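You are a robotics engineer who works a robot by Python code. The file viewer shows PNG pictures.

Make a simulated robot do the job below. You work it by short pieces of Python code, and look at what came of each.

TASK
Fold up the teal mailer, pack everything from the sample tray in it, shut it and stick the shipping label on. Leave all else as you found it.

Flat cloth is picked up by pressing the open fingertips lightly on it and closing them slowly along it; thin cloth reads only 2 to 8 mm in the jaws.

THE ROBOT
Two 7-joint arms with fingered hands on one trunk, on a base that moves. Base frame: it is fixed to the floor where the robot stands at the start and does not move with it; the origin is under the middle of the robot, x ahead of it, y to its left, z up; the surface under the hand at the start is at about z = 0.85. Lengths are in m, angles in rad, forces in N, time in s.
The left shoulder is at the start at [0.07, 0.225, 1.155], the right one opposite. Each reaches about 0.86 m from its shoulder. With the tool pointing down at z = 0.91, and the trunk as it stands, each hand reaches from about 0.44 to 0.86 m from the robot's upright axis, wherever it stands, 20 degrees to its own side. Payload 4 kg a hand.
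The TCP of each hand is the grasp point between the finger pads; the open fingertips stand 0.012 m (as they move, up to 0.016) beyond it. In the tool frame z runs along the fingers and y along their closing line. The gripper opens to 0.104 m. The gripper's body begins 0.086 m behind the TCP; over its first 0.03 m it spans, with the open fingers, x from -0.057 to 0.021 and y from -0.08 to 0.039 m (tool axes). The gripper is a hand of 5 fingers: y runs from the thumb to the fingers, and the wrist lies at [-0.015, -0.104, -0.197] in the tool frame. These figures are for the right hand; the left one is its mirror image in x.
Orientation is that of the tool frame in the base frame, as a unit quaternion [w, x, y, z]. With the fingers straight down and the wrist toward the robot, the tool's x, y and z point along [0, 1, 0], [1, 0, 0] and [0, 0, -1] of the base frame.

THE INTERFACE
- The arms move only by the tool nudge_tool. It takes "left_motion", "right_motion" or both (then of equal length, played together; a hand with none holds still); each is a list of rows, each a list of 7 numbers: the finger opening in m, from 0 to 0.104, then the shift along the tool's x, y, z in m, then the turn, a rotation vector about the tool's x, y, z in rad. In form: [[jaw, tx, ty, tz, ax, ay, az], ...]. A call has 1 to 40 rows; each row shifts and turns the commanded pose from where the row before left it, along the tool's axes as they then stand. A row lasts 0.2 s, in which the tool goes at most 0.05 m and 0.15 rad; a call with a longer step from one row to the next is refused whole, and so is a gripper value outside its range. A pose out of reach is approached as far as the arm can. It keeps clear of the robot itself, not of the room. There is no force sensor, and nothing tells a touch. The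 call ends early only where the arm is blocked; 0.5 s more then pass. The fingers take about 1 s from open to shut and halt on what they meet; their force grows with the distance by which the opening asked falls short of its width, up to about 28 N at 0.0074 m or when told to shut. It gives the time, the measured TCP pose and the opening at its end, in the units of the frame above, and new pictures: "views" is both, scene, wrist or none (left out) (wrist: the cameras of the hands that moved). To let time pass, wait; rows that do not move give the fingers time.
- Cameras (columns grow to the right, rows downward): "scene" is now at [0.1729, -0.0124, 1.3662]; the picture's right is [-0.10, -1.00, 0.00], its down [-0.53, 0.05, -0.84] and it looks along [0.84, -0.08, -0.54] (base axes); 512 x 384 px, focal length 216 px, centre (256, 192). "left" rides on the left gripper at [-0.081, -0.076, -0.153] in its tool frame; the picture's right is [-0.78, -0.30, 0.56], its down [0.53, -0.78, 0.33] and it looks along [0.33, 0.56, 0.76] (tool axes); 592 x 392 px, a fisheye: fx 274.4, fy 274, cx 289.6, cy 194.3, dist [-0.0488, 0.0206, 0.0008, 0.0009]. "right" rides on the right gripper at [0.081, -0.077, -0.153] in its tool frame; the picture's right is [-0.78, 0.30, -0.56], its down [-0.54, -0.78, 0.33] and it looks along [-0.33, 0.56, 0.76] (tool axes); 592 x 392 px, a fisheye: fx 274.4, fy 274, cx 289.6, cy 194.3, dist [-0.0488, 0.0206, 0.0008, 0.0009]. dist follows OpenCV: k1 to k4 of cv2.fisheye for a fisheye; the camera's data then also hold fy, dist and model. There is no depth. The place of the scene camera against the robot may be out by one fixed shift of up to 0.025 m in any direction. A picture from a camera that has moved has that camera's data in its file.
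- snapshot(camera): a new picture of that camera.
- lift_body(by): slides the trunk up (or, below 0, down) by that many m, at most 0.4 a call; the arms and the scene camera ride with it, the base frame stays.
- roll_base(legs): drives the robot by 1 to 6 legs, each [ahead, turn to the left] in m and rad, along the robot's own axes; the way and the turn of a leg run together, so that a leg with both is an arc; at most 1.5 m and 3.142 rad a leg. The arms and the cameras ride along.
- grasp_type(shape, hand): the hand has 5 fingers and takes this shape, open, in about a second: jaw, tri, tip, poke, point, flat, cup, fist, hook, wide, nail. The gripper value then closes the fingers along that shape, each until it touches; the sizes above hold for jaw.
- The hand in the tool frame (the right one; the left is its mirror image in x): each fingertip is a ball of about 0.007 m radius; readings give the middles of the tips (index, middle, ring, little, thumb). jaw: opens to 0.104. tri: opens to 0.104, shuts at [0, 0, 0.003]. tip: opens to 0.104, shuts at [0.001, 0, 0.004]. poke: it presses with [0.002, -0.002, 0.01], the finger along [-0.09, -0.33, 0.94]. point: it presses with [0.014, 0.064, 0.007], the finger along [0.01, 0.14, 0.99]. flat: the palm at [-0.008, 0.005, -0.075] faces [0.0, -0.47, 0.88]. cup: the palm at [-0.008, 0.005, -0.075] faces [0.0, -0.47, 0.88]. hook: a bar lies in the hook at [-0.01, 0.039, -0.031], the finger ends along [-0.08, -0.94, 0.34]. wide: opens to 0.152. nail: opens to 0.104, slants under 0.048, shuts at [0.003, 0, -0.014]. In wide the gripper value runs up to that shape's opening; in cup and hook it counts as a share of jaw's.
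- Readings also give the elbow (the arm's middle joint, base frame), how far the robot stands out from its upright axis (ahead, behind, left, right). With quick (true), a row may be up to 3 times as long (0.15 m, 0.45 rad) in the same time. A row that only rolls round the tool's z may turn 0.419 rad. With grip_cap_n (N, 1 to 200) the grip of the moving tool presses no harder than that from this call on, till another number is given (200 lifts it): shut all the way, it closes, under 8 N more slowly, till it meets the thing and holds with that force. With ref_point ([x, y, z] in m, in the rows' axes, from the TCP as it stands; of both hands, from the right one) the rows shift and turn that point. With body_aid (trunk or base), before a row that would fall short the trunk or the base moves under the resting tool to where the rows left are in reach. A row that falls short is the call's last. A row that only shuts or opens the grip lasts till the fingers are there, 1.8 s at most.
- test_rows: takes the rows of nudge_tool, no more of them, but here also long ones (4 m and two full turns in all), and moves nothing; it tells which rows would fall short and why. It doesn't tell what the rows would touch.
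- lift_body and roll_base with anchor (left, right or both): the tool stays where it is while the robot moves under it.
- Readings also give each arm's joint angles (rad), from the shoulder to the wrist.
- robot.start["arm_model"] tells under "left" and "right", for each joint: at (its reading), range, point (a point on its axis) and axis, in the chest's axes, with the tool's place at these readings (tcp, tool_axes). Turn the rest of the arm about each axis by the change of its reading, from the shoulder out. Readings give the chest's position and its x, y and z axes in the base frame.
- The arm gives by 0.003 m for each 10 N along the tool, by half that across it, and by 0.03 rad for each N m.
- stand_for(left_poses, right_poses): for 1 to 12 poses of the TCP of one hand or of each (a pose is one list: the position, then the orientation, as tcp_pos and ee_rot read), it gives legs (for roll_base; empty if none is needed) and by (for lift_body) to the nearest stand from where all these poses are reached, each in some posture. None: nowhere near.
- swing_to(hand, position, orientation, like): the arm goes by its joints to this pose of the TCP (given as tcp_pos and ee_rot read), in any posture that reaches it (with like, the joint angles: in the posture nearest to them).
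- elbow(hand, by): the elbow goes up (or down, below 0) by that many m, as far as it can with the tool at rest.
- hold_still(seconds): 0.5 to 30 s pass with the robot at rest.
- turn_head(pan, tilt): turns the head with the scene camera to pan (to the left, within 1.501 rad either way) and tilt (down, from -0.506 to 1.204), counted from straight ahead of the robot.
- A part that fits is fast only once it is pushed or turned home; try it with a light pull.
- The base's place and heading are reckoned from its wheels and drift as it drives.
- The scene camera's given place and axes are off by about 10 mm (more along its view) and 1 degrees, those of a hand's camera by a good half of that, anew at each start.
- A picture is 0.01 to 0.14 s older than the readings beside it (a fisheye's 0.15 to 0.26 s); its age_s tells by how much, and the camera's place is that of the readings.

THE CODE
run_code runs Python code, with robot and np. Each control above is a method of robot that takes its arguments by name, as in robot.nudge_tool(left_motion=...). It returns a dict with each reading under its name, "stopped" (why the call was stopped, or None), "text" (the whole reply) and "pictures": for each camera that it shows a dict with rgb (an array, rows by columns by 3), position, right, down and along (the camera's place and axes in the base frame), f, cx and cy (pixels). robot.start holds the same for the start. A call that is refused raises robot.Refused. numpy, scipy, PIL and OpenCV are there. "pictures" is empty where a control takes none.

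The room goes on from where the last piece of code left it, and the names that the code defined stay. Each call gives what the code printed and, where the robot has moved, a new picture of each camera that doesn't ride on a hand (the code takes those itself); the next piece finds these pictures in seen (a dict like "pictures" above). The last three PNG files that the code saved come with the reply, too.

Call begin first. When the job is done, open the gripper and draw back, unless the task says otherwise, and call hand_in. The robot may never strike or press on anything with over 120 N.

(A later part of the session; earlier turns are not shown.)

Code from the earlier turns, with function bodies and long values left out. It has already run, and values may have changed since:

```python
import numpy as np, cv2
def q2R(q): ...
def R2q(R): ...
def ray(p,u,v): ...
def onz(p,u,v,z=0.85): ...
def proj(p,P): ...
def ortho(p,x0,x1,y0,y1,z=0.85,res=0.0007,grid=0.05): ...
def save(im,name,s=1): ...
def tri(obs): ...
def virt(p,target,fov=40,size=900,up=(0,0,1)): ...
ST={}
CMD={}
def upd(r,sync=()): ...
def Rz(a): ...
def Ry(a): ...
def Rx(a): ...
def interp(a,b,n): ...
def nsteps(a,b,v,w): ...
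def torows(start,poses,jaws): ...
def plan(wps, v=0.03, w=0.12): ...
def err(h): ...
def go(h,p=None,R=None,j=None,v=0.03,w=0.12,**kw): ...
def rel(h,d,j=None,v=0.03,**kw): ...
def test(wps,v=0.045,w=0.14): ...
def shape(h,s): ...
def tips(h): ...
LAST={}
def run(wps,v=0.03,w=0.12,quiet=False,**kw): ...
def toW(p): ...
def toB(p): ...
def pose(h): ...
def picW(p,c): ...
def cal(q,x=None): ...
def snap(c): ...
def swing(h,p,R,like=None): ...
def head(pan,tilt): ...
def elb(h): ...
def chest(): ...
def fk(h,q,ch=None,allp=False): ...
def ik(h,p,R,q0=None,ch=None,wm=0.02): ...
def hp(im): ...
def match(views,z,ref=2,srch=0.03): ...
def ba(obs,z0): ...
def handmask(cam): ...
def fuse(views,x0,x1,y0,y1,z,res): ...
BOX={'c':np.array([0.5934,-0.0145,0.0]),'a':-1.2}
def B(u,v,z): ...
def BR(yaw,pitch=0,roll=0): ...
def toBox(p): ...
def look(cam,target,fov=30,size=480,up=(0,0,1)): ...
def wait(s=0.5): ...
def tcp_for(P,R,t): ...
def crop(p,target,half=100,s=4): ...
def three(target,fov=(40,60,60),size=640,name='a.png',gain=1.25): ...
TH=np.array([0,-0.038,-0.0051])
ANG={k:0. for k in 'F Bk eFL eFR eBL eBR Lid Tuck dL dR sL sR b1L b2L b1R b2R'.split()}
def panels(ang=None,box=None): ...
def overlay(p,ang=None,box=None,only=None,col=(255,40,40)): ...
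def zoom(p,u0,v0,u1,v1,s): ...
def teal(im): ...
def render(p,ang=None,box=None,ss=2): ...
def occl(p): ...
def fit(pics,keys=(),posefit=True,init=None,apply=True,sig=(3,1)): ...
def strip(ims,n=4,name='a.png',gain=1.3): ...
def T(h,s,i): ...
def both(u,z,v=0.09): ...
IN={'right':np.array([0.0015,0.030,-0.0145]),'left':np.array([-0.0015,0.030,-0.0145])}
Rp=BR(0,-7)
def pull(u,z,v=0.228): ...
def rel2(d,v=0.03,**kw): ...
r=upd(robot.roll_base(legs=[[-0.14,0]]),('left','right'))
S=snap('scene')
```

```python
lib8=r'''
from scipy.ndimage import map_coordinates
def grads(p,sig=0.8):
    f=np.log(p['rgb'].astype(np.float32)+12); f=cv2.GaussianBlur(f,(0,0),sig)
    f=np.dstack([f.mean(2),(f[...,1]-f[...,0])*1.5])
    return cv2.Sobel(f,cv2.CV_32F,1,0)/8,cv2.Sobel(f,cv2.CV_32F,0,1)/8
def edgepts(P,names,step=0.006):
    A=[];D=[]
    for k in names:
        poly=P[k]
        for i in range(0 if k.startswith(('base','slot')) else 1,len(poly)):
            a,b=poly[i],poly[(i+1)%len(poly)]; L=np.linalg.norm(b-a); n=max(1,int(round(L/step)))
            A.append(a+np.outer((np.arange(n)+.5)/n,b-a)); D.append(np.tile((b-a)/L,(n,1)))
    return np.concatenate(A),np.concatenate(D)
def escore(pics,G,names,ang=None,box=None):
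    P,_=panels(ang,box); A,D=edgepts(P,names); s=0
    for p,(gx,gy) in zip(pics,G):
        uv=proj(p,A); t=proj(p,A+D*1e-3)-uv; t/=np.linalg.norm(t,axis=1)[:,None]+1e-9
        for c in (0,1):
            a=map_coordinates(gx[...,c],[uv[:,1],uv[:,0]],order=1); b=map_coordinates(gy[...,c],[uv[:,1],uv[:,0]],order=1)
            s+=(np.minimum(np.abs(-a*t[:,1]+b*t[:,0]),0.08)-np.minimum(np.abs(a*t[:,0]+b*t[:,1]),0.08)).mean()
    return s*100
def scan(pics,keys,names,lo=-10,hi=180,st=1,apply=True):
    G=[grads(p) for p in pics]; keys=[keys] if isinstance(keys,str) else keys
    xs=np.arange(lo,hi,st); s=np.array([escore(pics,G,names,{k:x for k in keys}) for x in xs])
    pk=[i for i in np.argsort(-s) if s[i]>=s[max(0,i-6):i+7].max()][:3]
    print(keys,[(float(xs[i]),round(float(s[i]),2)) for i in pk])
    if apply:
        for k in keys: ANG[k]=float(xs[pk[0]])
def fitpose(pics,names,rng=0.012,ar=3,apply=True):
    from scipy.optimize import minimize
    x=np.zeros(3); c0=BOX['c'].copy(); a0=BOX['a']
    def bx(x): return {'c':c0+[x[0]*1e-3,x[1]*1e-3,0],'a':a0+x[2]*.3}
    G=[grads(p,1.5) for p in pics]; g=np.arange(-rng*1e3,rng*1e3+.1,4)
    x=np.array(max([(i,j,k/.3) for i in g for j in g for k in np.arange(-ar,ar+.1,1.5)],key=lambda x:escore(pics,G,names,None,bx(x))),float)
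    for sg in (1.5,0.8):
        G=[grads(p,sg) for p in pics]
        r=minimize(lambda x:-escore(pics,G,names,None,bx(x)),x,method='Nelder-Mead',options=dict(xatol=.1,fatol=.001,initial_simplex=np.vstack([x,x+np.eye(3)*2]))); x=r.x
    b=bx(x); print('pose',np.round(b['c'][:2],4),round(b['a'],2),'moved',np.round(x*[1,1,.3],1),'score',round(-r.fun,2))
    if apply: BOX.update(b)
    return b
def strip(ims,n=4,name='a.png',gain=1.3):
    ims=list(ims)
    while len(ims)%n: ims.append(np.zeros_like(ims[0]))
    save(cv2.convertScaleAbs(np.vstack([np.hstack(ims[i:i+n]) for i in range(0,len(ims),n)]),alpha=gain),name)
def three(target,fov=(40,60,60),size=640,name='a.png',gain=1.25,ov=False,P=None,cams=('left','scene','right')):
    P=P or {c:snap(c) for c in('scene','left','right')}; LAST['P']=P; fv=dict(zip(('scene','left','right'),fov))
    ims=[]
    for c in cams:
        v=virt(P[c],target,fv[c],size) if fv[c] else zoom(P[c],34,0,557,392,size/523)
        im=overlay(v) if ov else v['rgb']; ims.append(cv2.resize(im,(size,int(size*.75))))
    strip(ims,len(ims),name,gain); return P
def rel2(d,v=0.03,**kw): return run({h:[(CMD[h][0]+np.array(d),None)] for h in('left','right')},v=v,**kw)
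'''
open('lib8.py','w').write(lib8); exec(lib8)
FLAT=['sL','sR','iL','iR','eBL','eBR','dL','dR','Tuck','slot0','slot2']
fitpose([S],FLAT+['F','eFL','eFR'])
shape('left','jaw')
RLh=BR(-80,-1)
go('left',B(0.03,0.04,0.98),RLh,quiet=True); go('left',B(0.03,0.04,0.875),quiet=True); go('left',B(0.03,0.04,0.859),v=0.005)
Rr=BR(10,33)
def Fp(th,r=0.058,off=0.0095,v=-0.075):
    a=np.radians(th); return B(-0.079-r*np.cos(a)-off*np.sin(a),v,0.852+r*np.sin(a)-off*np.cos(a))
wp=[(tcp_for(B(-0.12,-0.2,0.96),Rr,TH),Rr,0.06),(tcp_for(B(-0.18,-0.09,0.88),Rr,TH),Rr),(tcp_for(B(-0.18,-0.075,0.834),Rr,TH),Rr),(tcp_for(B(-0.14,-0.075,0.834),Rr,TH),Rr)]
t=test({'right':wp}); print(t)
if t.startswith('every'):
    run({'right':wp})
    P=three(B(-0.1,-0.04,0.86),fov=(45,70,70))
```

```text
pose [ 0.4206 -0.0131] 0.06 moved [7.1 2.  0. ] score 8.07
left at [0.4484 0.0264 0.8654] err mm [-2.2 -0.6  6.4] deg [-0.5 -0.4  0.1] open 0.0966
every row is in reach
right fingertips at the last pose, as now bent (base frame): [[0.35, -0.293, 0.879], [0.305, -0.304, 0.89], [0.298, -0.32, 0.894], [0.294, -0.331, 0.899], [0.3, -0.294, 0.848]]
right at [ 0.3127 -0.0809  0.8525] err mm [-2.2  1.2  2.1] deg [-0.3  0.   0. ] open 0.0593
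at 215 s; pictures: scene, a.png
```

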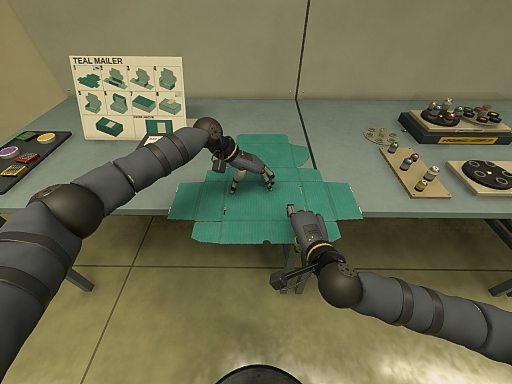

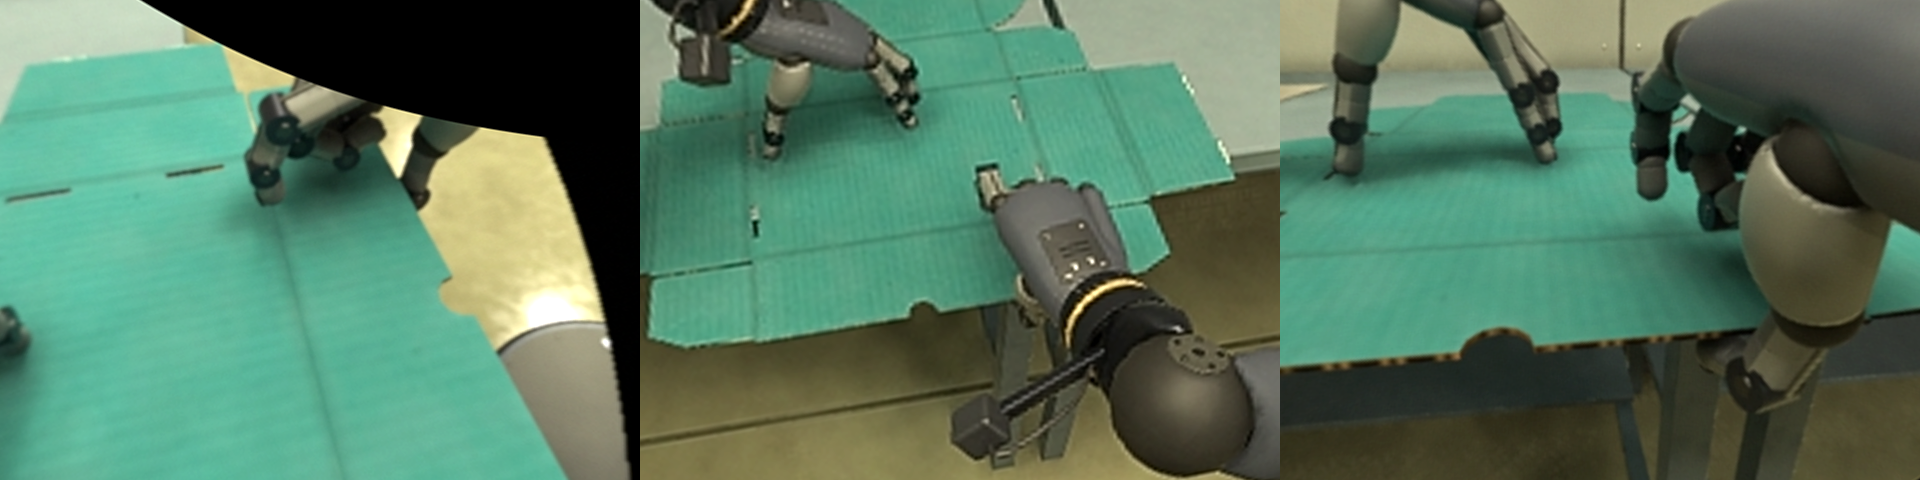

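```python
def arcF(a0,a1,r=0.062,R=None,st=10):
    R=Rr if R is None else R
    n=int(np.ceil(abs(a1-a0)/st)); return [(tcp_for(Fp(a,r),R,TH),R) for a in np.linspace(a0,a1,n+1)]
run({'right':arcF(0,45)},v=0.012); wait()
P=three(B(-0.1,-0.04,0.88),fov=(55,75,70),name='a.png')
scan([P['scene'],P['left']],'F',['F','eFL','eFR'])
run({'right':arcF(45,-3)},v=0.012); wait(1)
P=three(B(-0.1,-0.04,0.88),fov=(55,75,70),name='b.png')
scan([P['scene'],P['left']],'F',['F','eFL','eFR'])
```

```text
right at [ 0.321  -0.0826  0.9068] err mm [-4.3 -0.4  1.3] deg [-0.2 -0.2  0. ] open 0.0598
['F'] [(36.0, 4.43), (149.0, 2.62), (158.0, 2.61)]
right at [ 0.314  -0.0813  0.8575] err mm [-0.4  0.8  1.8] deg [-0.1 -0.1  0.1] open 0.0594
['F'] [(4.0, 10.81), (53.0, 5.13), (93.0, 2.5)]
at 224 s; pictures: scene, a.png, b.png
```

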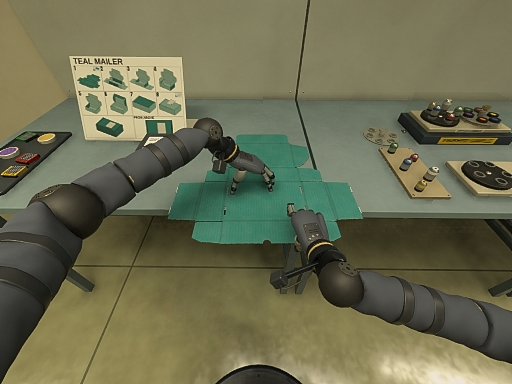

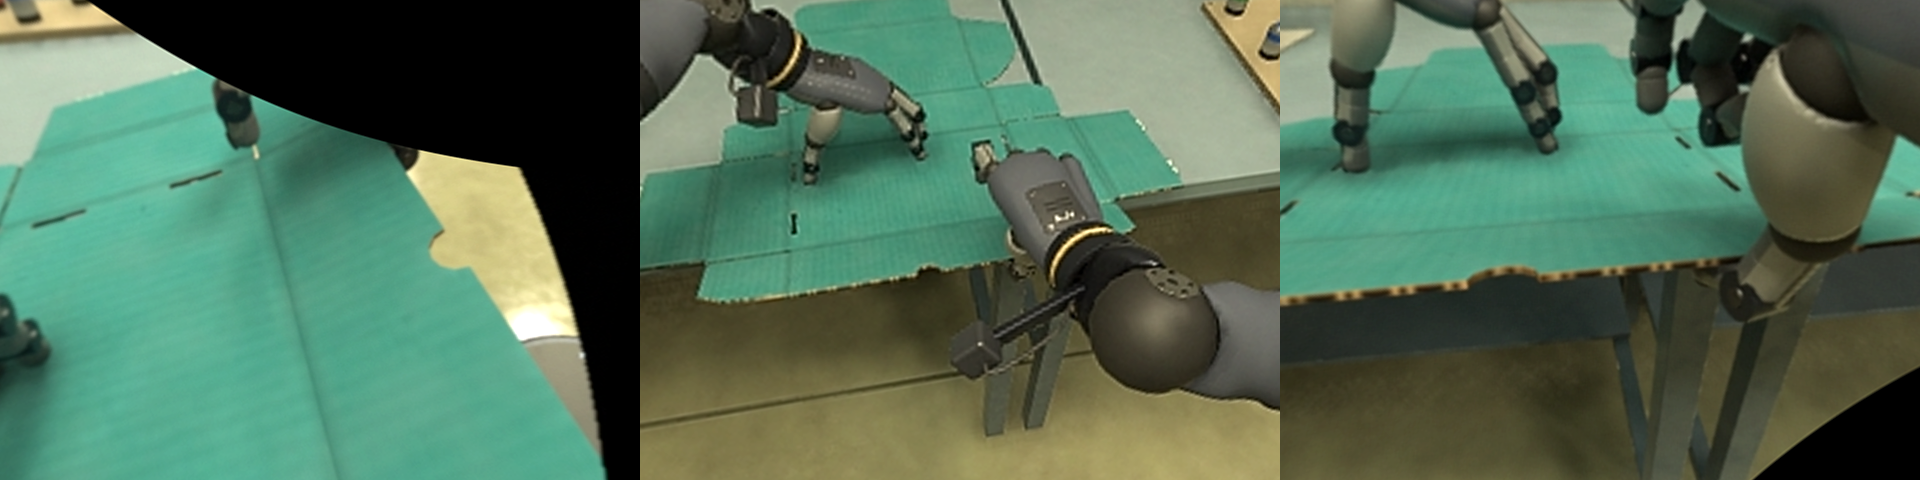

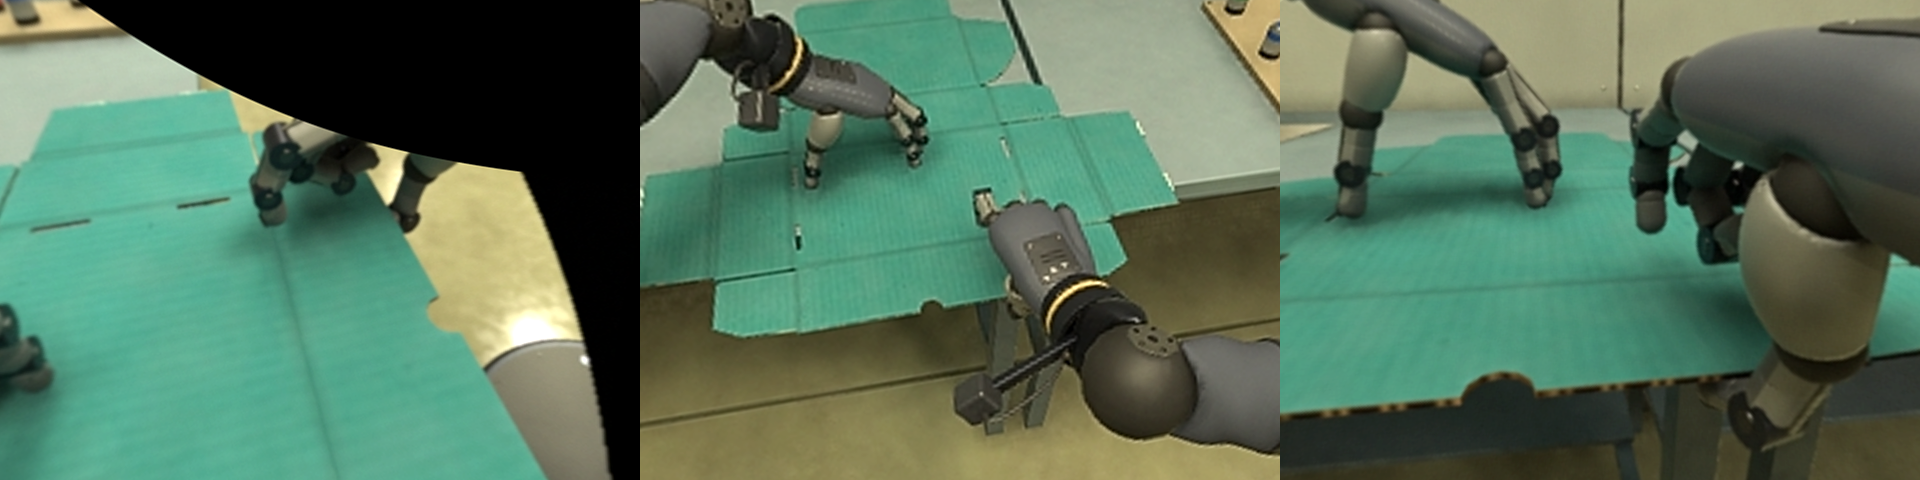

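```python
print(err('left'),tips('left')[:,2])
rel('left',[0,0,0.015],quiet=True); RLh=BR(-88,-1)
go('left',B(-0.015,0.03,0.875),RLh,quiet=True); go('left',B(-0.015,0.03,0.859),v=0.005); print(tips('left')[:,2])
ims=[];PP=[];a0=-3
for a in (10,20,30,40,50,60):
    run({'right':arcF(a0,a,r=0.064)},v=0.012,quiet=True); wait(); a0=a
    P={c:snap(c) for c in('scene','left','right')}; PP.append(P)
    print(a,'R',np.round(err('right')[0]*1e3,1),np.round(err('right')[1],1),'L',np.round(err('left')[0]*1e3,1),np.round(err('left')[1],1),tips('left')[[0,1,4],2])
    scan([P['scene'],P['left']],'F',['F','eFL','eFR'],hi=100)
    ims.append(overlay(virt(P['right'],B(-0.1,-0.02,0.88),70,600)))
strip(ims,3)
```

```text
(array([-0.003 , -0.0012,  0.0056]), array([-0.608 , -0.3444,  0.0005])) [0.8589 0.8605 0.8643 0.8829 0.8643]
left at [0.4037 0.0172 0.8647] err mm [-1.9  0.2  5.7] deg [-0.4 -0.3  0.2] open 0.0944
[0.8603 0.8609 0.8641 0.8828 0.8646]
10 R [-1.2  0.1  0.9] [-0.2 -0.4  0.2] L [-1.7  0.1  5.9] [-0.7 -0.2  0.2] [0.8608 0.8614 0.8644]
['F'] [(12.0, 8.35), (53.0, 3.91), (79.0, 1.61)]
20 R [-1.3  0.3  0.5] [-0.2 -0.4  0.2] L [-1.1 -1.   7.5] [-1.  -0.4  0.1] [0.8626 0.8632 0.8658]
['F'] [(19.0, 6.71), (81.0, 1.71), (57.0, 1.48)]
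30 R [-3.1  0.5  0.7] [-0.3 -0.3  0.1] L [-2.1 -1.1  9.5] [-1.3 -0.5  0.2] [0.865  0.8656 0.8675]
['F'] [(26.0, 4.85), (80.0, 1.6), (56.0, 1.17)]
40 R [-2.2 -0.   2.3] [-0.2 -0.3  0.3] L [-1.8 -1.3  9.9] [-1.3 -0.4  0.3] [0.8654 0.866  0.8679]
['F'] [(32.0, 4.4), (83.0, 1.56), (57.0, 1.01)]
50 R [-1.8  1.1  2. ] [-0.1 -0.3  0.2] L [-1.8 -1.4  9.7] [-1.3 -0.4  0.3] [0.8652 0.8658 0.8677]
['F'] [(43.0, 4.24), (34.0, 3.89), (0.0, 3.81)]
60 R [-1.1  0.4  1.2] [-0.2 -0.4  0.2] L [-2.4 -1.4  8. ] [-1.2 -0.4  0.3] [0.8634 0.865  0.8661]
['F'] [(53.0, 8.37), (82.0, 4.11), (22.0, 2.03)]
at 243 s; pictures: scene, a.png
```

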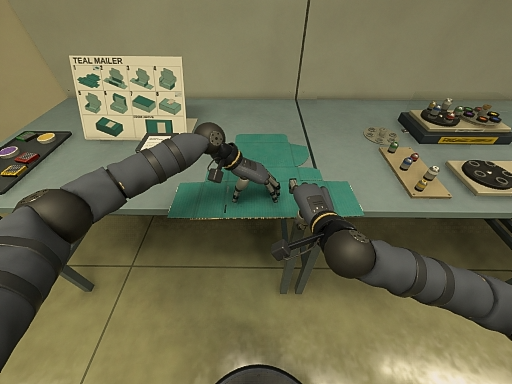

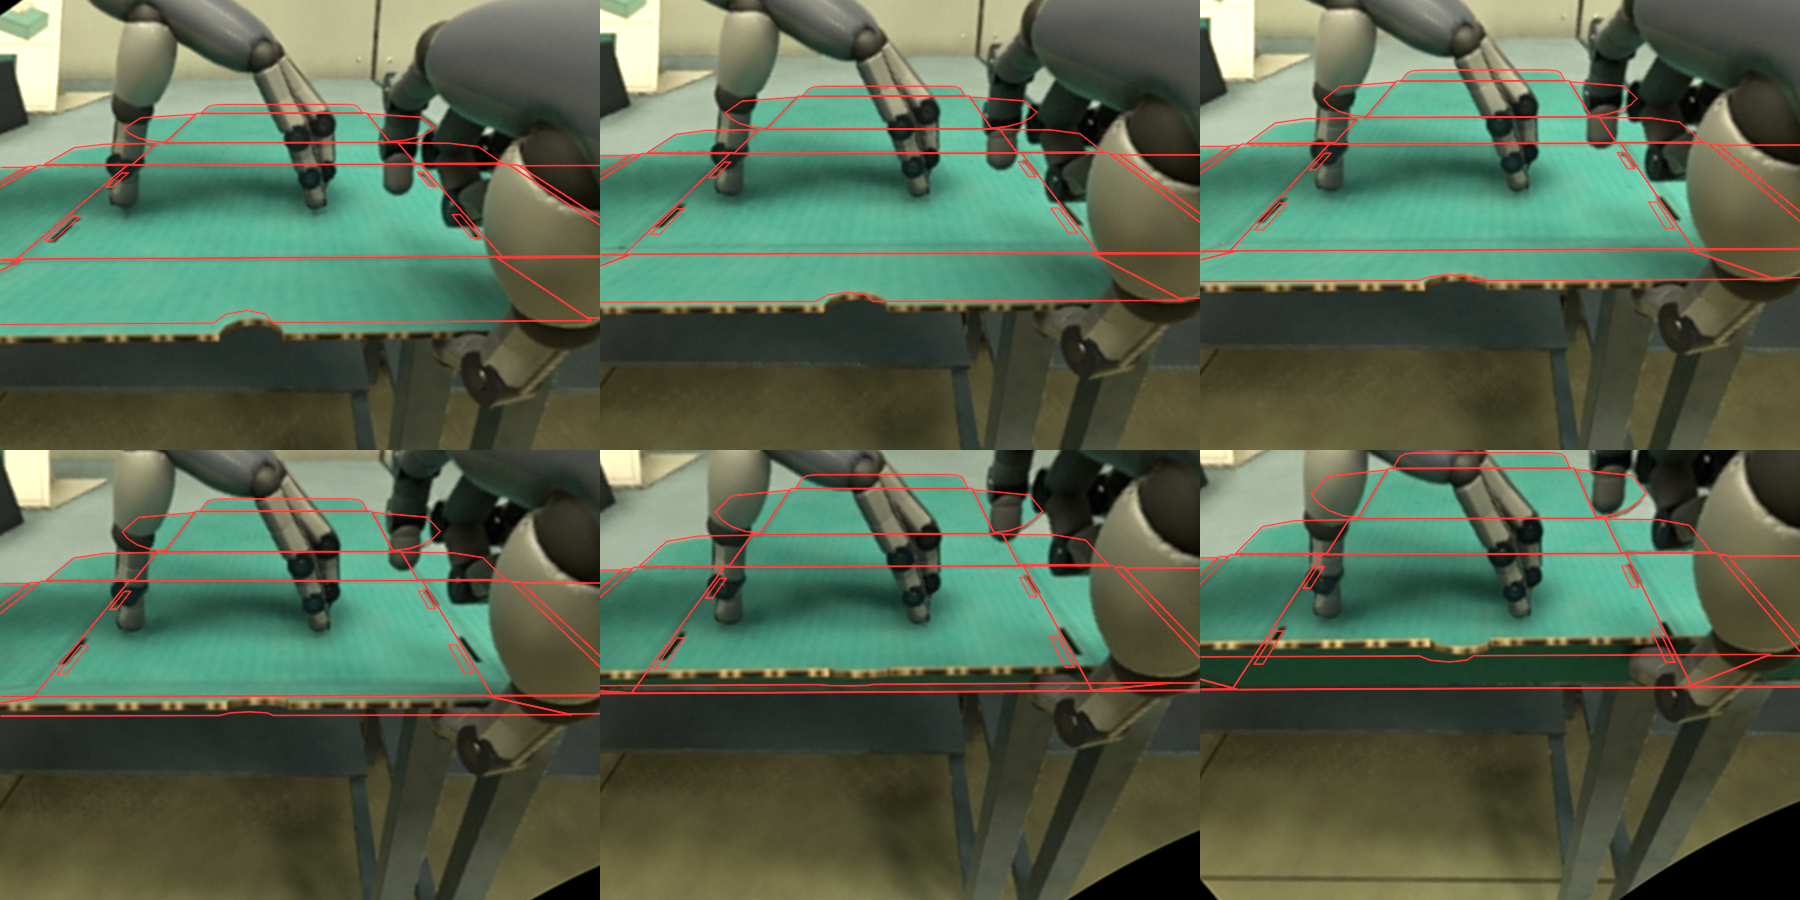

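```python
def Fp(th,r=0.058,off=0.0095,v=-0.082):
    a=np.radians(th); return B(-0.079-r*np.cos(a)-off*np.sin(a),v,0.852+r*np.sin(a)-off*np.cos(a))
run({'right':arcF(60,100,r=0.062)},v=0.012); wait()
P={c:snap(c) for c in('scene','left','right')}
scan([P['scene'],P['left'],P['right']],'F',['F','eFL','eFR'],lo=50)
i1=overlay(virt(P['right'],B(-0.08,-0.02,0.88),80,800)); i2=overlay(virt(P['scene'],B(-0.08,-0.02,0.88),60,800))
run({'right':arcF(100,35,r=0.062)},v=0.012); wait(1)
P={c:snap(c) for c in('scene','left','right')}
fitpose([P['scene']],FLAT,rng=0.004,ar=1.5)
scan([P['scene'],P['left'],P['right']],'F',['F','eFL','eFR'],lo=10)
strip([i1,i2,overlay(virt(P['right'],B(-0.08,-0.02,0.88),80,800)),overlay(virt(P['scene'],B(-0.08,-0.02,0.88),60,800))],2)
```

```text
right at [ 0.3741 -0.09    0.9335] err mm [-3.2 -1.   2.4] deg [-0.2  0.   0.1] open 0.0596
['F'] [(53.0, 6.72), (80.0, 5.83), (174.0, 2.8)]
right at [ 0.3165 -0.087   0.8982] err mm [-3.1  2.1  2. ] deg [-0.2 -0.2  0.1] open 0.0594
pose [ 0.4308 -0.0191] 4.7 moved [10.1 -6.   4.6] score 6.49
['F'] [(54.0, 14.08), (34.0, 7.48), (179.0, 7.02)]
at 252 s; pictures: scene, a.png
```

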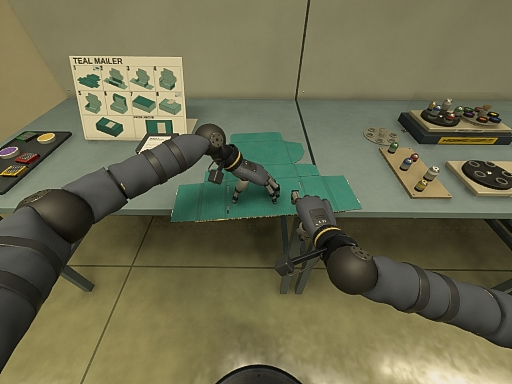

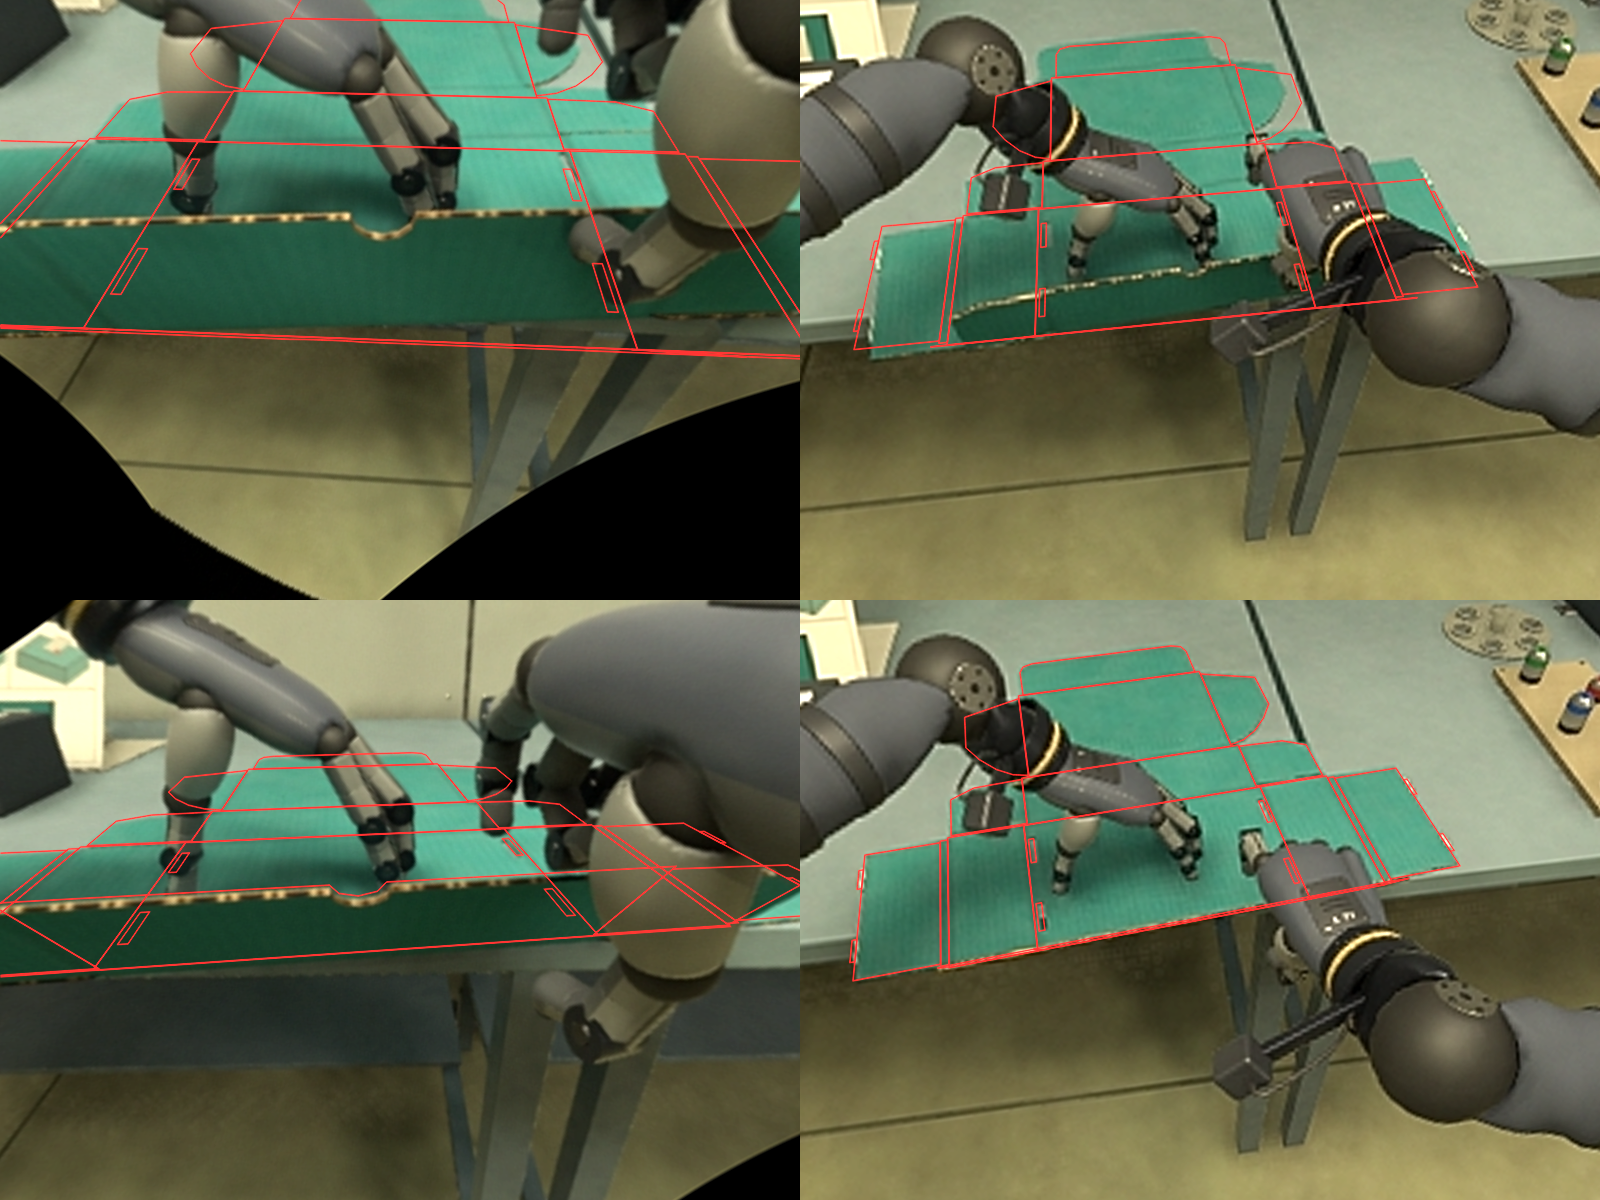

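```python
go('right',CMD['right'][0]+[-0.04,-0.03,0.0],quiet=True)
shape('right','point')
rel('left',[0,0,0.02],quiet=True); RLh=BR(-90,0)
go('left',B(0.0,-0.015,0.878),RLh,j=0.09,quiet=True); go('left',B(0.0,-0.015,0.878),RLh,j=0.104,quiet=True); go('left',B(0.0,-0.015,0.854),v=0.005); print(tips('left')[:,2])
PT={'right':np.array([0.014,0.063,0.0]),'left':np.array([-0.014,0.063,0.0])}
Rr=BR(18,48)
def Fp(th,r=0.058,off=0.0095,v=-0.028):
    a=np.radians(th); return B(-0.079-r*np.cos(a)-off*np.sin(a),v,0.852+r*np.sin(a)-off*np.cos(a))
def arcF(a0,a1,r=0.060,st=10):
    n=max(1,int(np.ceil(abs(a1-a0)/st))); return [(tcp_for(Fp(a,r),Rr,PT['right']),Rr) for a in np.linspace(a0,a1,n+1)]
t=test({'right':arcF(35,120)}); print(t)
if t.startswith('every'):
    run({'right':arcF(35,105)},v=0.012); wait(); print(err('left'))
    P={c:snap(c) for c in('scene','left','right')}
    fitpose([P['scene']],FLAT,rng=0.004,ar=1.5)
    scan([P['scene'],P['left'],P['right']],'F',['F','eFL','eFR'],lo=70,hi=140)
    three(B(-0.06,-0.0,0.88),fov=(55,90,70),P=P,ov=True)
```

```text
left at [ 0.4298 -0.0354  0.8628] err mm [-2.2 -1.3  8.8] deg [-1.  -0.6 -0. ] open 0.1002
[0.8608 0.8608 0.8645 0.8836 0.8597]
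every row is in reach
right fingertips at the last pose, as now bent (base frame): [[0.399, -0.274, 0.91], [0.318, -0.319, 0.896], [0.316, -0.335, 0.897], [0.315, -0.347, 0.901], [0.357, -0.28, 0.905]]
right at [ 0.3212 -0.08    0.8732] err mm [-6.   2.1  7.6] deg [ 0.1 -0.9  0.1] open 0.0002
(array([-0.002 , -0.0016,  0.0088]), array([-1.0575, -0.8178,  0.1989]))
pose [ 0.4378 -0.0199] 4.78 moved [ 7.1 -0.8  0.1] score 6.25
['F'] [(87.0, 5.6), (73.0, 3.78), (105.0, 3.39)]
at 265 s; pictures: scene, a.png
```

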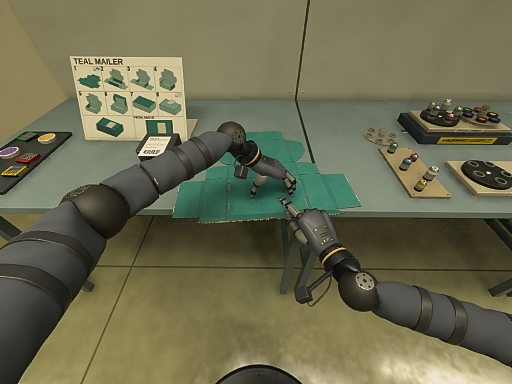

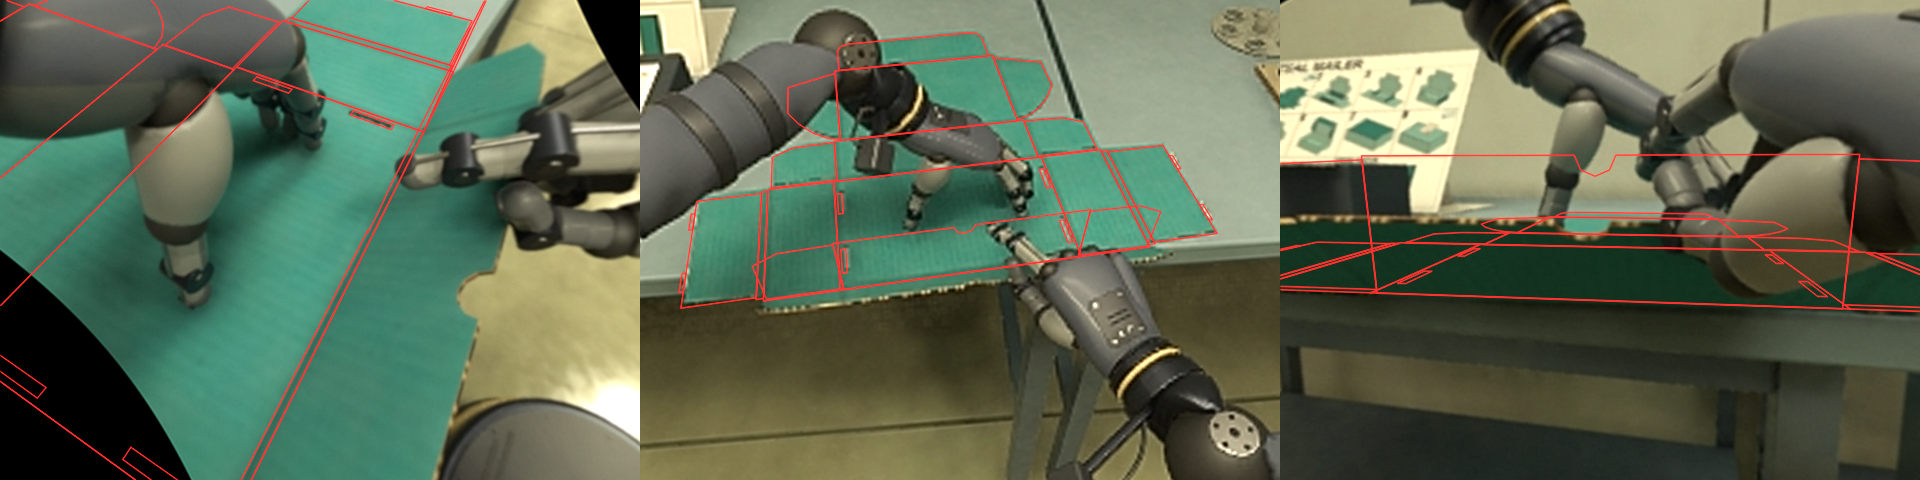

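```python
rel('right',[-0.03,-0.005,0.015],v=0.01); rel('right',[-0.045,-0.02,0.03],v=0.015)
wait(); P={c:snap(c) for c in('scene','left','right')}
fitpose([P['scene']],FLAT,rng=0.004,ar=1.5)
scan([P['scene'],P['left'],P['right']],'F',['F','eFL','eFR'],lo=10,hi=100)
three(B(-0.08,-0.0,0.88),fov=(55,90,70),P=P,ov=True);
```

```text
right at [ 0.2963 -0.0868  0.8814] err mm [-0.9  0.3  0.8] deg [ 0.2 -0.4 -0. ] open 0.0002
right at [ 0.2516 -0.1068  0.9102] err mm [-0.6  0.4 -0.4] deg [ 0.  -0.5 -0.1] open 0.0002
pose [ 0.4379 -0.0196] 4.68 moved [ 0.1  0.3 -0.1] score 6.21
['F'] [(42.0, 12.61), (20.0, 9.2), (87.0, 4.37)]
at 272 s; pictures: scene, a.png
```

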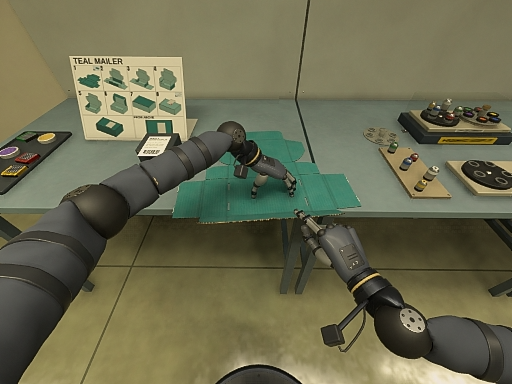

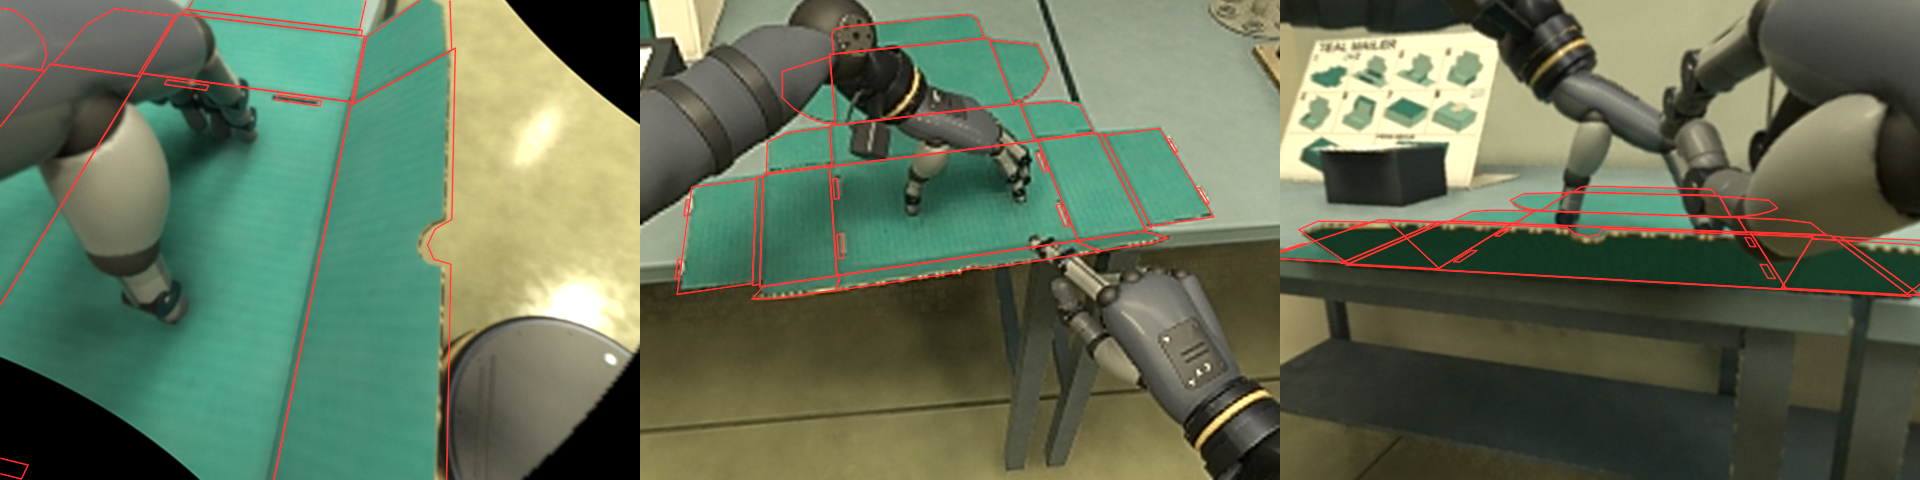

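```python
lib9=r'''
from scipy.optimize import brentq
MCP=np.array([[0.008,0.021,-0.066],[-0.010,0.025,-0.064],[-0.027,0.021,-0.067],[-0.043,0.012,-0.072]])
FL=np.array([[.041,.025,.0185],[.045,.028,.0195],[.042,.026,.0195],[.033,.02,.018]])
def chain(a,t,L,bend,cpl):
    d=np.linalg.norm(t-a); e=(t-a)/d; n=bend-e*(bend@e); n/=np.linalg.norm(n)
    def pts(k):
        an=np.array([0,k,k*(1+cpl)]); return np.cumsum(np.c_[L*np.cos(an),-L*np.sin(an)],0)
    f=lambda k: np.linalg.norm(pts(k)[-1])-d
    k=0 if f(0)<=0 else (brentq(f,0,2.1) if f(2.1)<0 else 2.1)
    p=pts(k); c=p[-1]/np.linalg.norm(p[-1]); s=np.array([-c[1],c[0]])
    return [a]+[a+e*(q@c)+n*(q@s) for q in p[:2]]+[t]
def handmodel(h,tp=None):
    tp=np.array(ST[h+'_fingertips'] if tp is None else tp,float).copy()
    if tp.shape==(5,3) and h=='left': tp[:,0]*=-1
    C=[]
    for i,nm in enumerate(('idx','mid','ring','lit')):
        e=tp[i]-MCP[i]; j=chain(MCP[i],tp[i],FL[i],np.array([0,e[2],-e[1]]),0.75)
        C+=[(nm+'1',j[0],j[1],.0095),(nm+'2',j[1],j[2],.0085),(nm+'3',j[2],j[3],.0075)]
        C.append(('palm',MCP[i]+[0,-.004,-.004],np.array([-0.015+(MCP[i][0]+.017)*.6,-0.04,-0.113]),.015))
    a=np.array([0.004,-0.028,-0.094]); j=chain(a,tp[4],np.array([.045,.031,.0255]),np.array([0.15,-1,0.1]) if tp[4][1]<0.005 else np.array([0.5,-.5,0.7]),1.6)
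    C+=[('th1',j[0],j[1],.017),('th2',j[1],j[2],.0098),('th3',j[2],j[3],.0082)]
    w=np.array([-0.015,-0.104,-0.197]); ax=np.array([0,.6,.8])
    C+=[('wrist',w,w+ax*0.075,.042),('cam',np.array([.083,-.08,-.158]),np.array([.088,-.088,-.17]),.024),('cam',np.array([.085,-.085,-.165]),w+ax*.055,.012)]
    P=[];r=[];nm=[]
    for n,a,b,rr in C:
        k=max(2,int(np.linalg.norm(b-a)/(rr*.6))+1); P.append(np.linspace(a,b,k)); r+=[rr]*k; nm+=[n]*k
    P=np.concatenate(P)
    if h=='left': P[:,0]*=-1
    return P,np.array(r),np.array(nm)
def handw(h,ps=None,tp=None):
    p,R=ps or pose(h); P,r,nm=handmodel(h,tp); return p+P@R.T,r,nm
def drawhand(p,h,im,ps=None,tp=None,col=(255,255,0)):
    P,r,nm=handw(h,ps,tp)
    for q,rr in zip(P,r):
        d=(q-p['position'])@p['along']
        if d>0.03:
            u=proj(p,q); cv2.circle(im,(int(u[0]),int(u[1])),int(rr*p['f']/d),col,1)
    return im
def polydist(Q,poly,f):
    o,e,d,n=f; a=np.c_[(Q-o)@e,(Q-o)@d]; hgt=(Q-o)@n+0.0012; V=np.c_[(poly-o)@e,(poly-o)@d]
    A=V;Bb=np.roll(V,-1,0); D=Bb-A; t=np.clip(((a[:,None]-A)*D).sum(2)/(D*D).sum(1),0,1)
    dd=np.linalg.norm(a[:,None]-A-t[...,None]*D,axis=2).min(1)
    cr=((A[:,1]>a[:,1:2])!=(Bb[:,1]>a[:,1:2]))&(a[:,0:1]<A[:,0]+(a[:,1:2]-A[:,1])*D[:,0]/(D[:,1]+1e-12))
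    dd[cr.sum(1)%2==1]=0
    return np.hypot(dd,hgt)-0.0012
OBST={'table':([0.38,-2,0.815],[1.15,0.87,0.85]),'disp':([0.545,0.288,0.85],[0.70,0.41,0.925]),'card':([0.74,0.285,0.85],[0.93,0.71,1.14]),'optics':([0.42,-1.0,0.85],[0.75,-0.47,0.92]),'legs':([0.40,-0.28,0],[0.48,-0.12,0.85]),'wall':([1.1,-2,0.85],[1.2,1,1.5])}
def clear(h,ps,ang=None,tp=None,other=True,lim=0.008,ops=None,otp=None):
    Q,r,nm=handw(h,ps,tp); P,fr=panels(ang); out=[]
    ds={k:polydist(Q,P[k],fr[k])-r for k in P if not k.startswith(('slot','tab'))}
    for k,(lo,hi) in OBST.items(): ds[k]=np.linalg.norm(np.maximum(np.maximum(np.array(lo)-Q,Q-np.array(hi)),0),axis=1)-r
    if other:
        o='left' if h=='right' else 'right'; Q2,r2,_=handw(o,ops or CMD[o],otp); ds['OTHER']=(np.linalg.norm(Q[:,None]-Q2,axis=2)-r2).min(1)-r-0.01
    for k,d in ds.items():
        m=d<lim
        if m.any():
            for n in dict.fromkeys(nm[m]): out.append((k,str(n),round(float(d[nm==n].min())*1e3)))
    return out
def check(h,wps,angs=None,tp=None,lim=0.006,start=None,**kw):
    cur=start or CMD[h]; a0=None
    for i,wp in enumerate(wps):
        tg=(cur[0] if wp[0] is None else np.array(wp[0],float),cur[1] if wp[1] is None else wp[1]); n=nsteps(cur,tg,0.008,0.06); res={}
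        a1=angs[i] if angs else None
        for k,ps in enumerate(interp(cur,tg,n)):
            a=a1 if (a1 is None or a0 is None) else {x:a0.get(x,ANG[x])+(a1[x]-a0.get(x,ANG[x]))*(k+1)/n for x in a1}
            for o,nm,d in clear(h,ps,a,tp,lim=lim,**kw): res[o+':'+nm]=min(d,res.get(o+':'+nm,99))
        if res: print(' wp',i,res)
        cur=tg; a0=a1
'''
open('lib9.py','w').write(lib9); exec(lib9)
v=virt(P['scene'],B(-0.1,-0.03,0.92),60,900); im=v['rgb'].copy(); drawhand(v,'left',im); drawhand(v,'right',im)
v2=virt(P['right'],B(-0.02,0.0,0.94),70,900); im2=v2['rgb'].copy(); drawhand(v2,'left',im2)
strip([im,im2],2)
print(clear('left',pose('left')),clear('right',pose('right')))
```

```text
[('base', 'idx3', 3), ('base', 'mid3', 2), ('base', 'ring3', 6), ('base', 'th3', 0), ('table', 'idx3', 5), ('table', 'mid3', 4), ('table', 'th3', 2)] []
at 272 s; pictures: a.png
```

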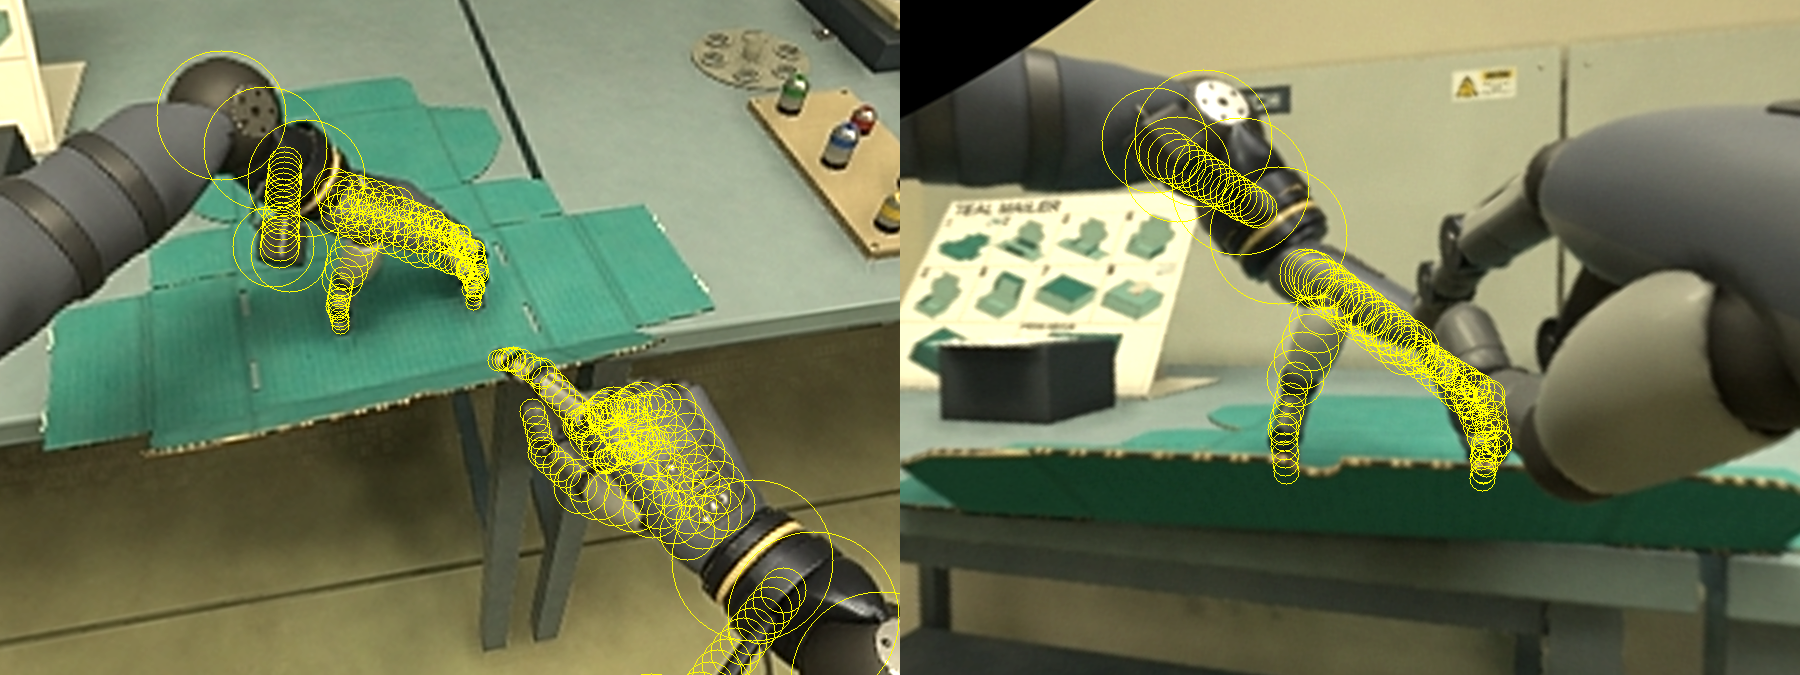

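```python
lib9=lib9.replace("-0.04,-0.113]),.015))","-0.04,-0.113]),.015)); C.append(('palm',MCP[i]+[0,-.004,-.012],np.array([-0.017+(MCP[i][0]+.017)*.7,-0.03,-0.122]),.015))"); open('lib9.py','w').write(lib9); exec(lib9)
def RF(a): return BR(18,np.interp(a,[40,90],[64,48]))
def arcF(a0,a1,r=0.061,st=10):
    n=max(1,int(np.ceil(abs(a1-a0)/st))); A=np.linspace(a0,a1,n+1); return [(tcp_for(Fp(a,r),RF(a),PT['right']),RF(a)) for a in A],[{'F':max(a,ANG['F'])} for a in A]
pre=[(tcp_for(B(-0.175,-0.035,0.915),RF(90),PT['right']),RF(90)),(tcp_for(B(-0.165,-0.028,0.872),RF(30),PT['right']),RF(30))]
wp,an=arcF(30,120)
print(toBox(tips('right')[0]))
check('right',pre+wp,[{'F':42}]*2+an); print(test({'right':pre+wp}))
```

```text
[-0.1586 -0.0456  0.957 ]
 wp 3 {'F:idx2': 6, 'F:idx3': 3}
 wp 4 {'F:idx2': 5, 'F:idx3': 1}
 wp 5 {'F:idx2': 6, 'F:idx3': 1}
 wp 6 {'F:idx3': 0}
 wp 7 {'F:idx3': 0}
 wp 8 {'F:idx3': 0}
 wp 9 {'F:idx3': 0}
 wp 10 {'F:idx3': 0}
 wp 11 {'F:idx3': 0}
every row is in reach
right fingertips at the last pose, as now bent (base frame): [[0.405, -0.276, 0.91], [0.325, -0.321, 0.898], [0.323, -0.336, 0.898], [0.323, -0.349, 0.902], [0.364, -0.282, 0.905]]
at 274 s; pictures: scene
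```

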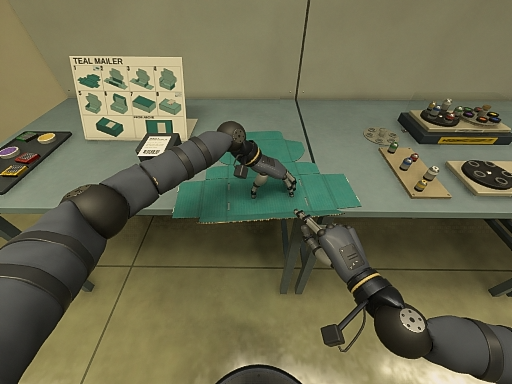

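```python
run({'right':pre},v=0.02); run({'right':arcF(30,110)[0]},v=0.012); wait(); print(err('left'))
P={c:snap(c) for c in('scene','left','right')}
fitpose([P['scene']],FLAT,rng=0.004,ar=1.5)
scan([P['scene'],P['left'],P['right']],'F',['F','eFL','eFR'],lo=70,hi=140)
three(B(-0.06,-0.0,0.88),fov=(55,90,70),P=P,ov=True);
```

```text
right at [ 0.2551 -0.0853  0.8159] err mm [-0.5 -0.7  0.5] deg [ 0.1 -0.3 -0.2] open 0.0002
right at [ 0.3364 -0.082   0.8669] err mm [-3.5  0.1  1.1] deg [ 0.1 -0.5  0.6] open 0.0959
(array([-0.0018, -0.0015,  0.0083]), array([-1.0845, -0.5901,  0.3135]))
pose [ 0.442  -0.0213] 4.36 moved [ 4.1 -1.7 -0.3] score 6.12
['F'] [(100.0, 15.63), (74.0, 7.04)]
at 281 s; pictures: scene, a.png
```

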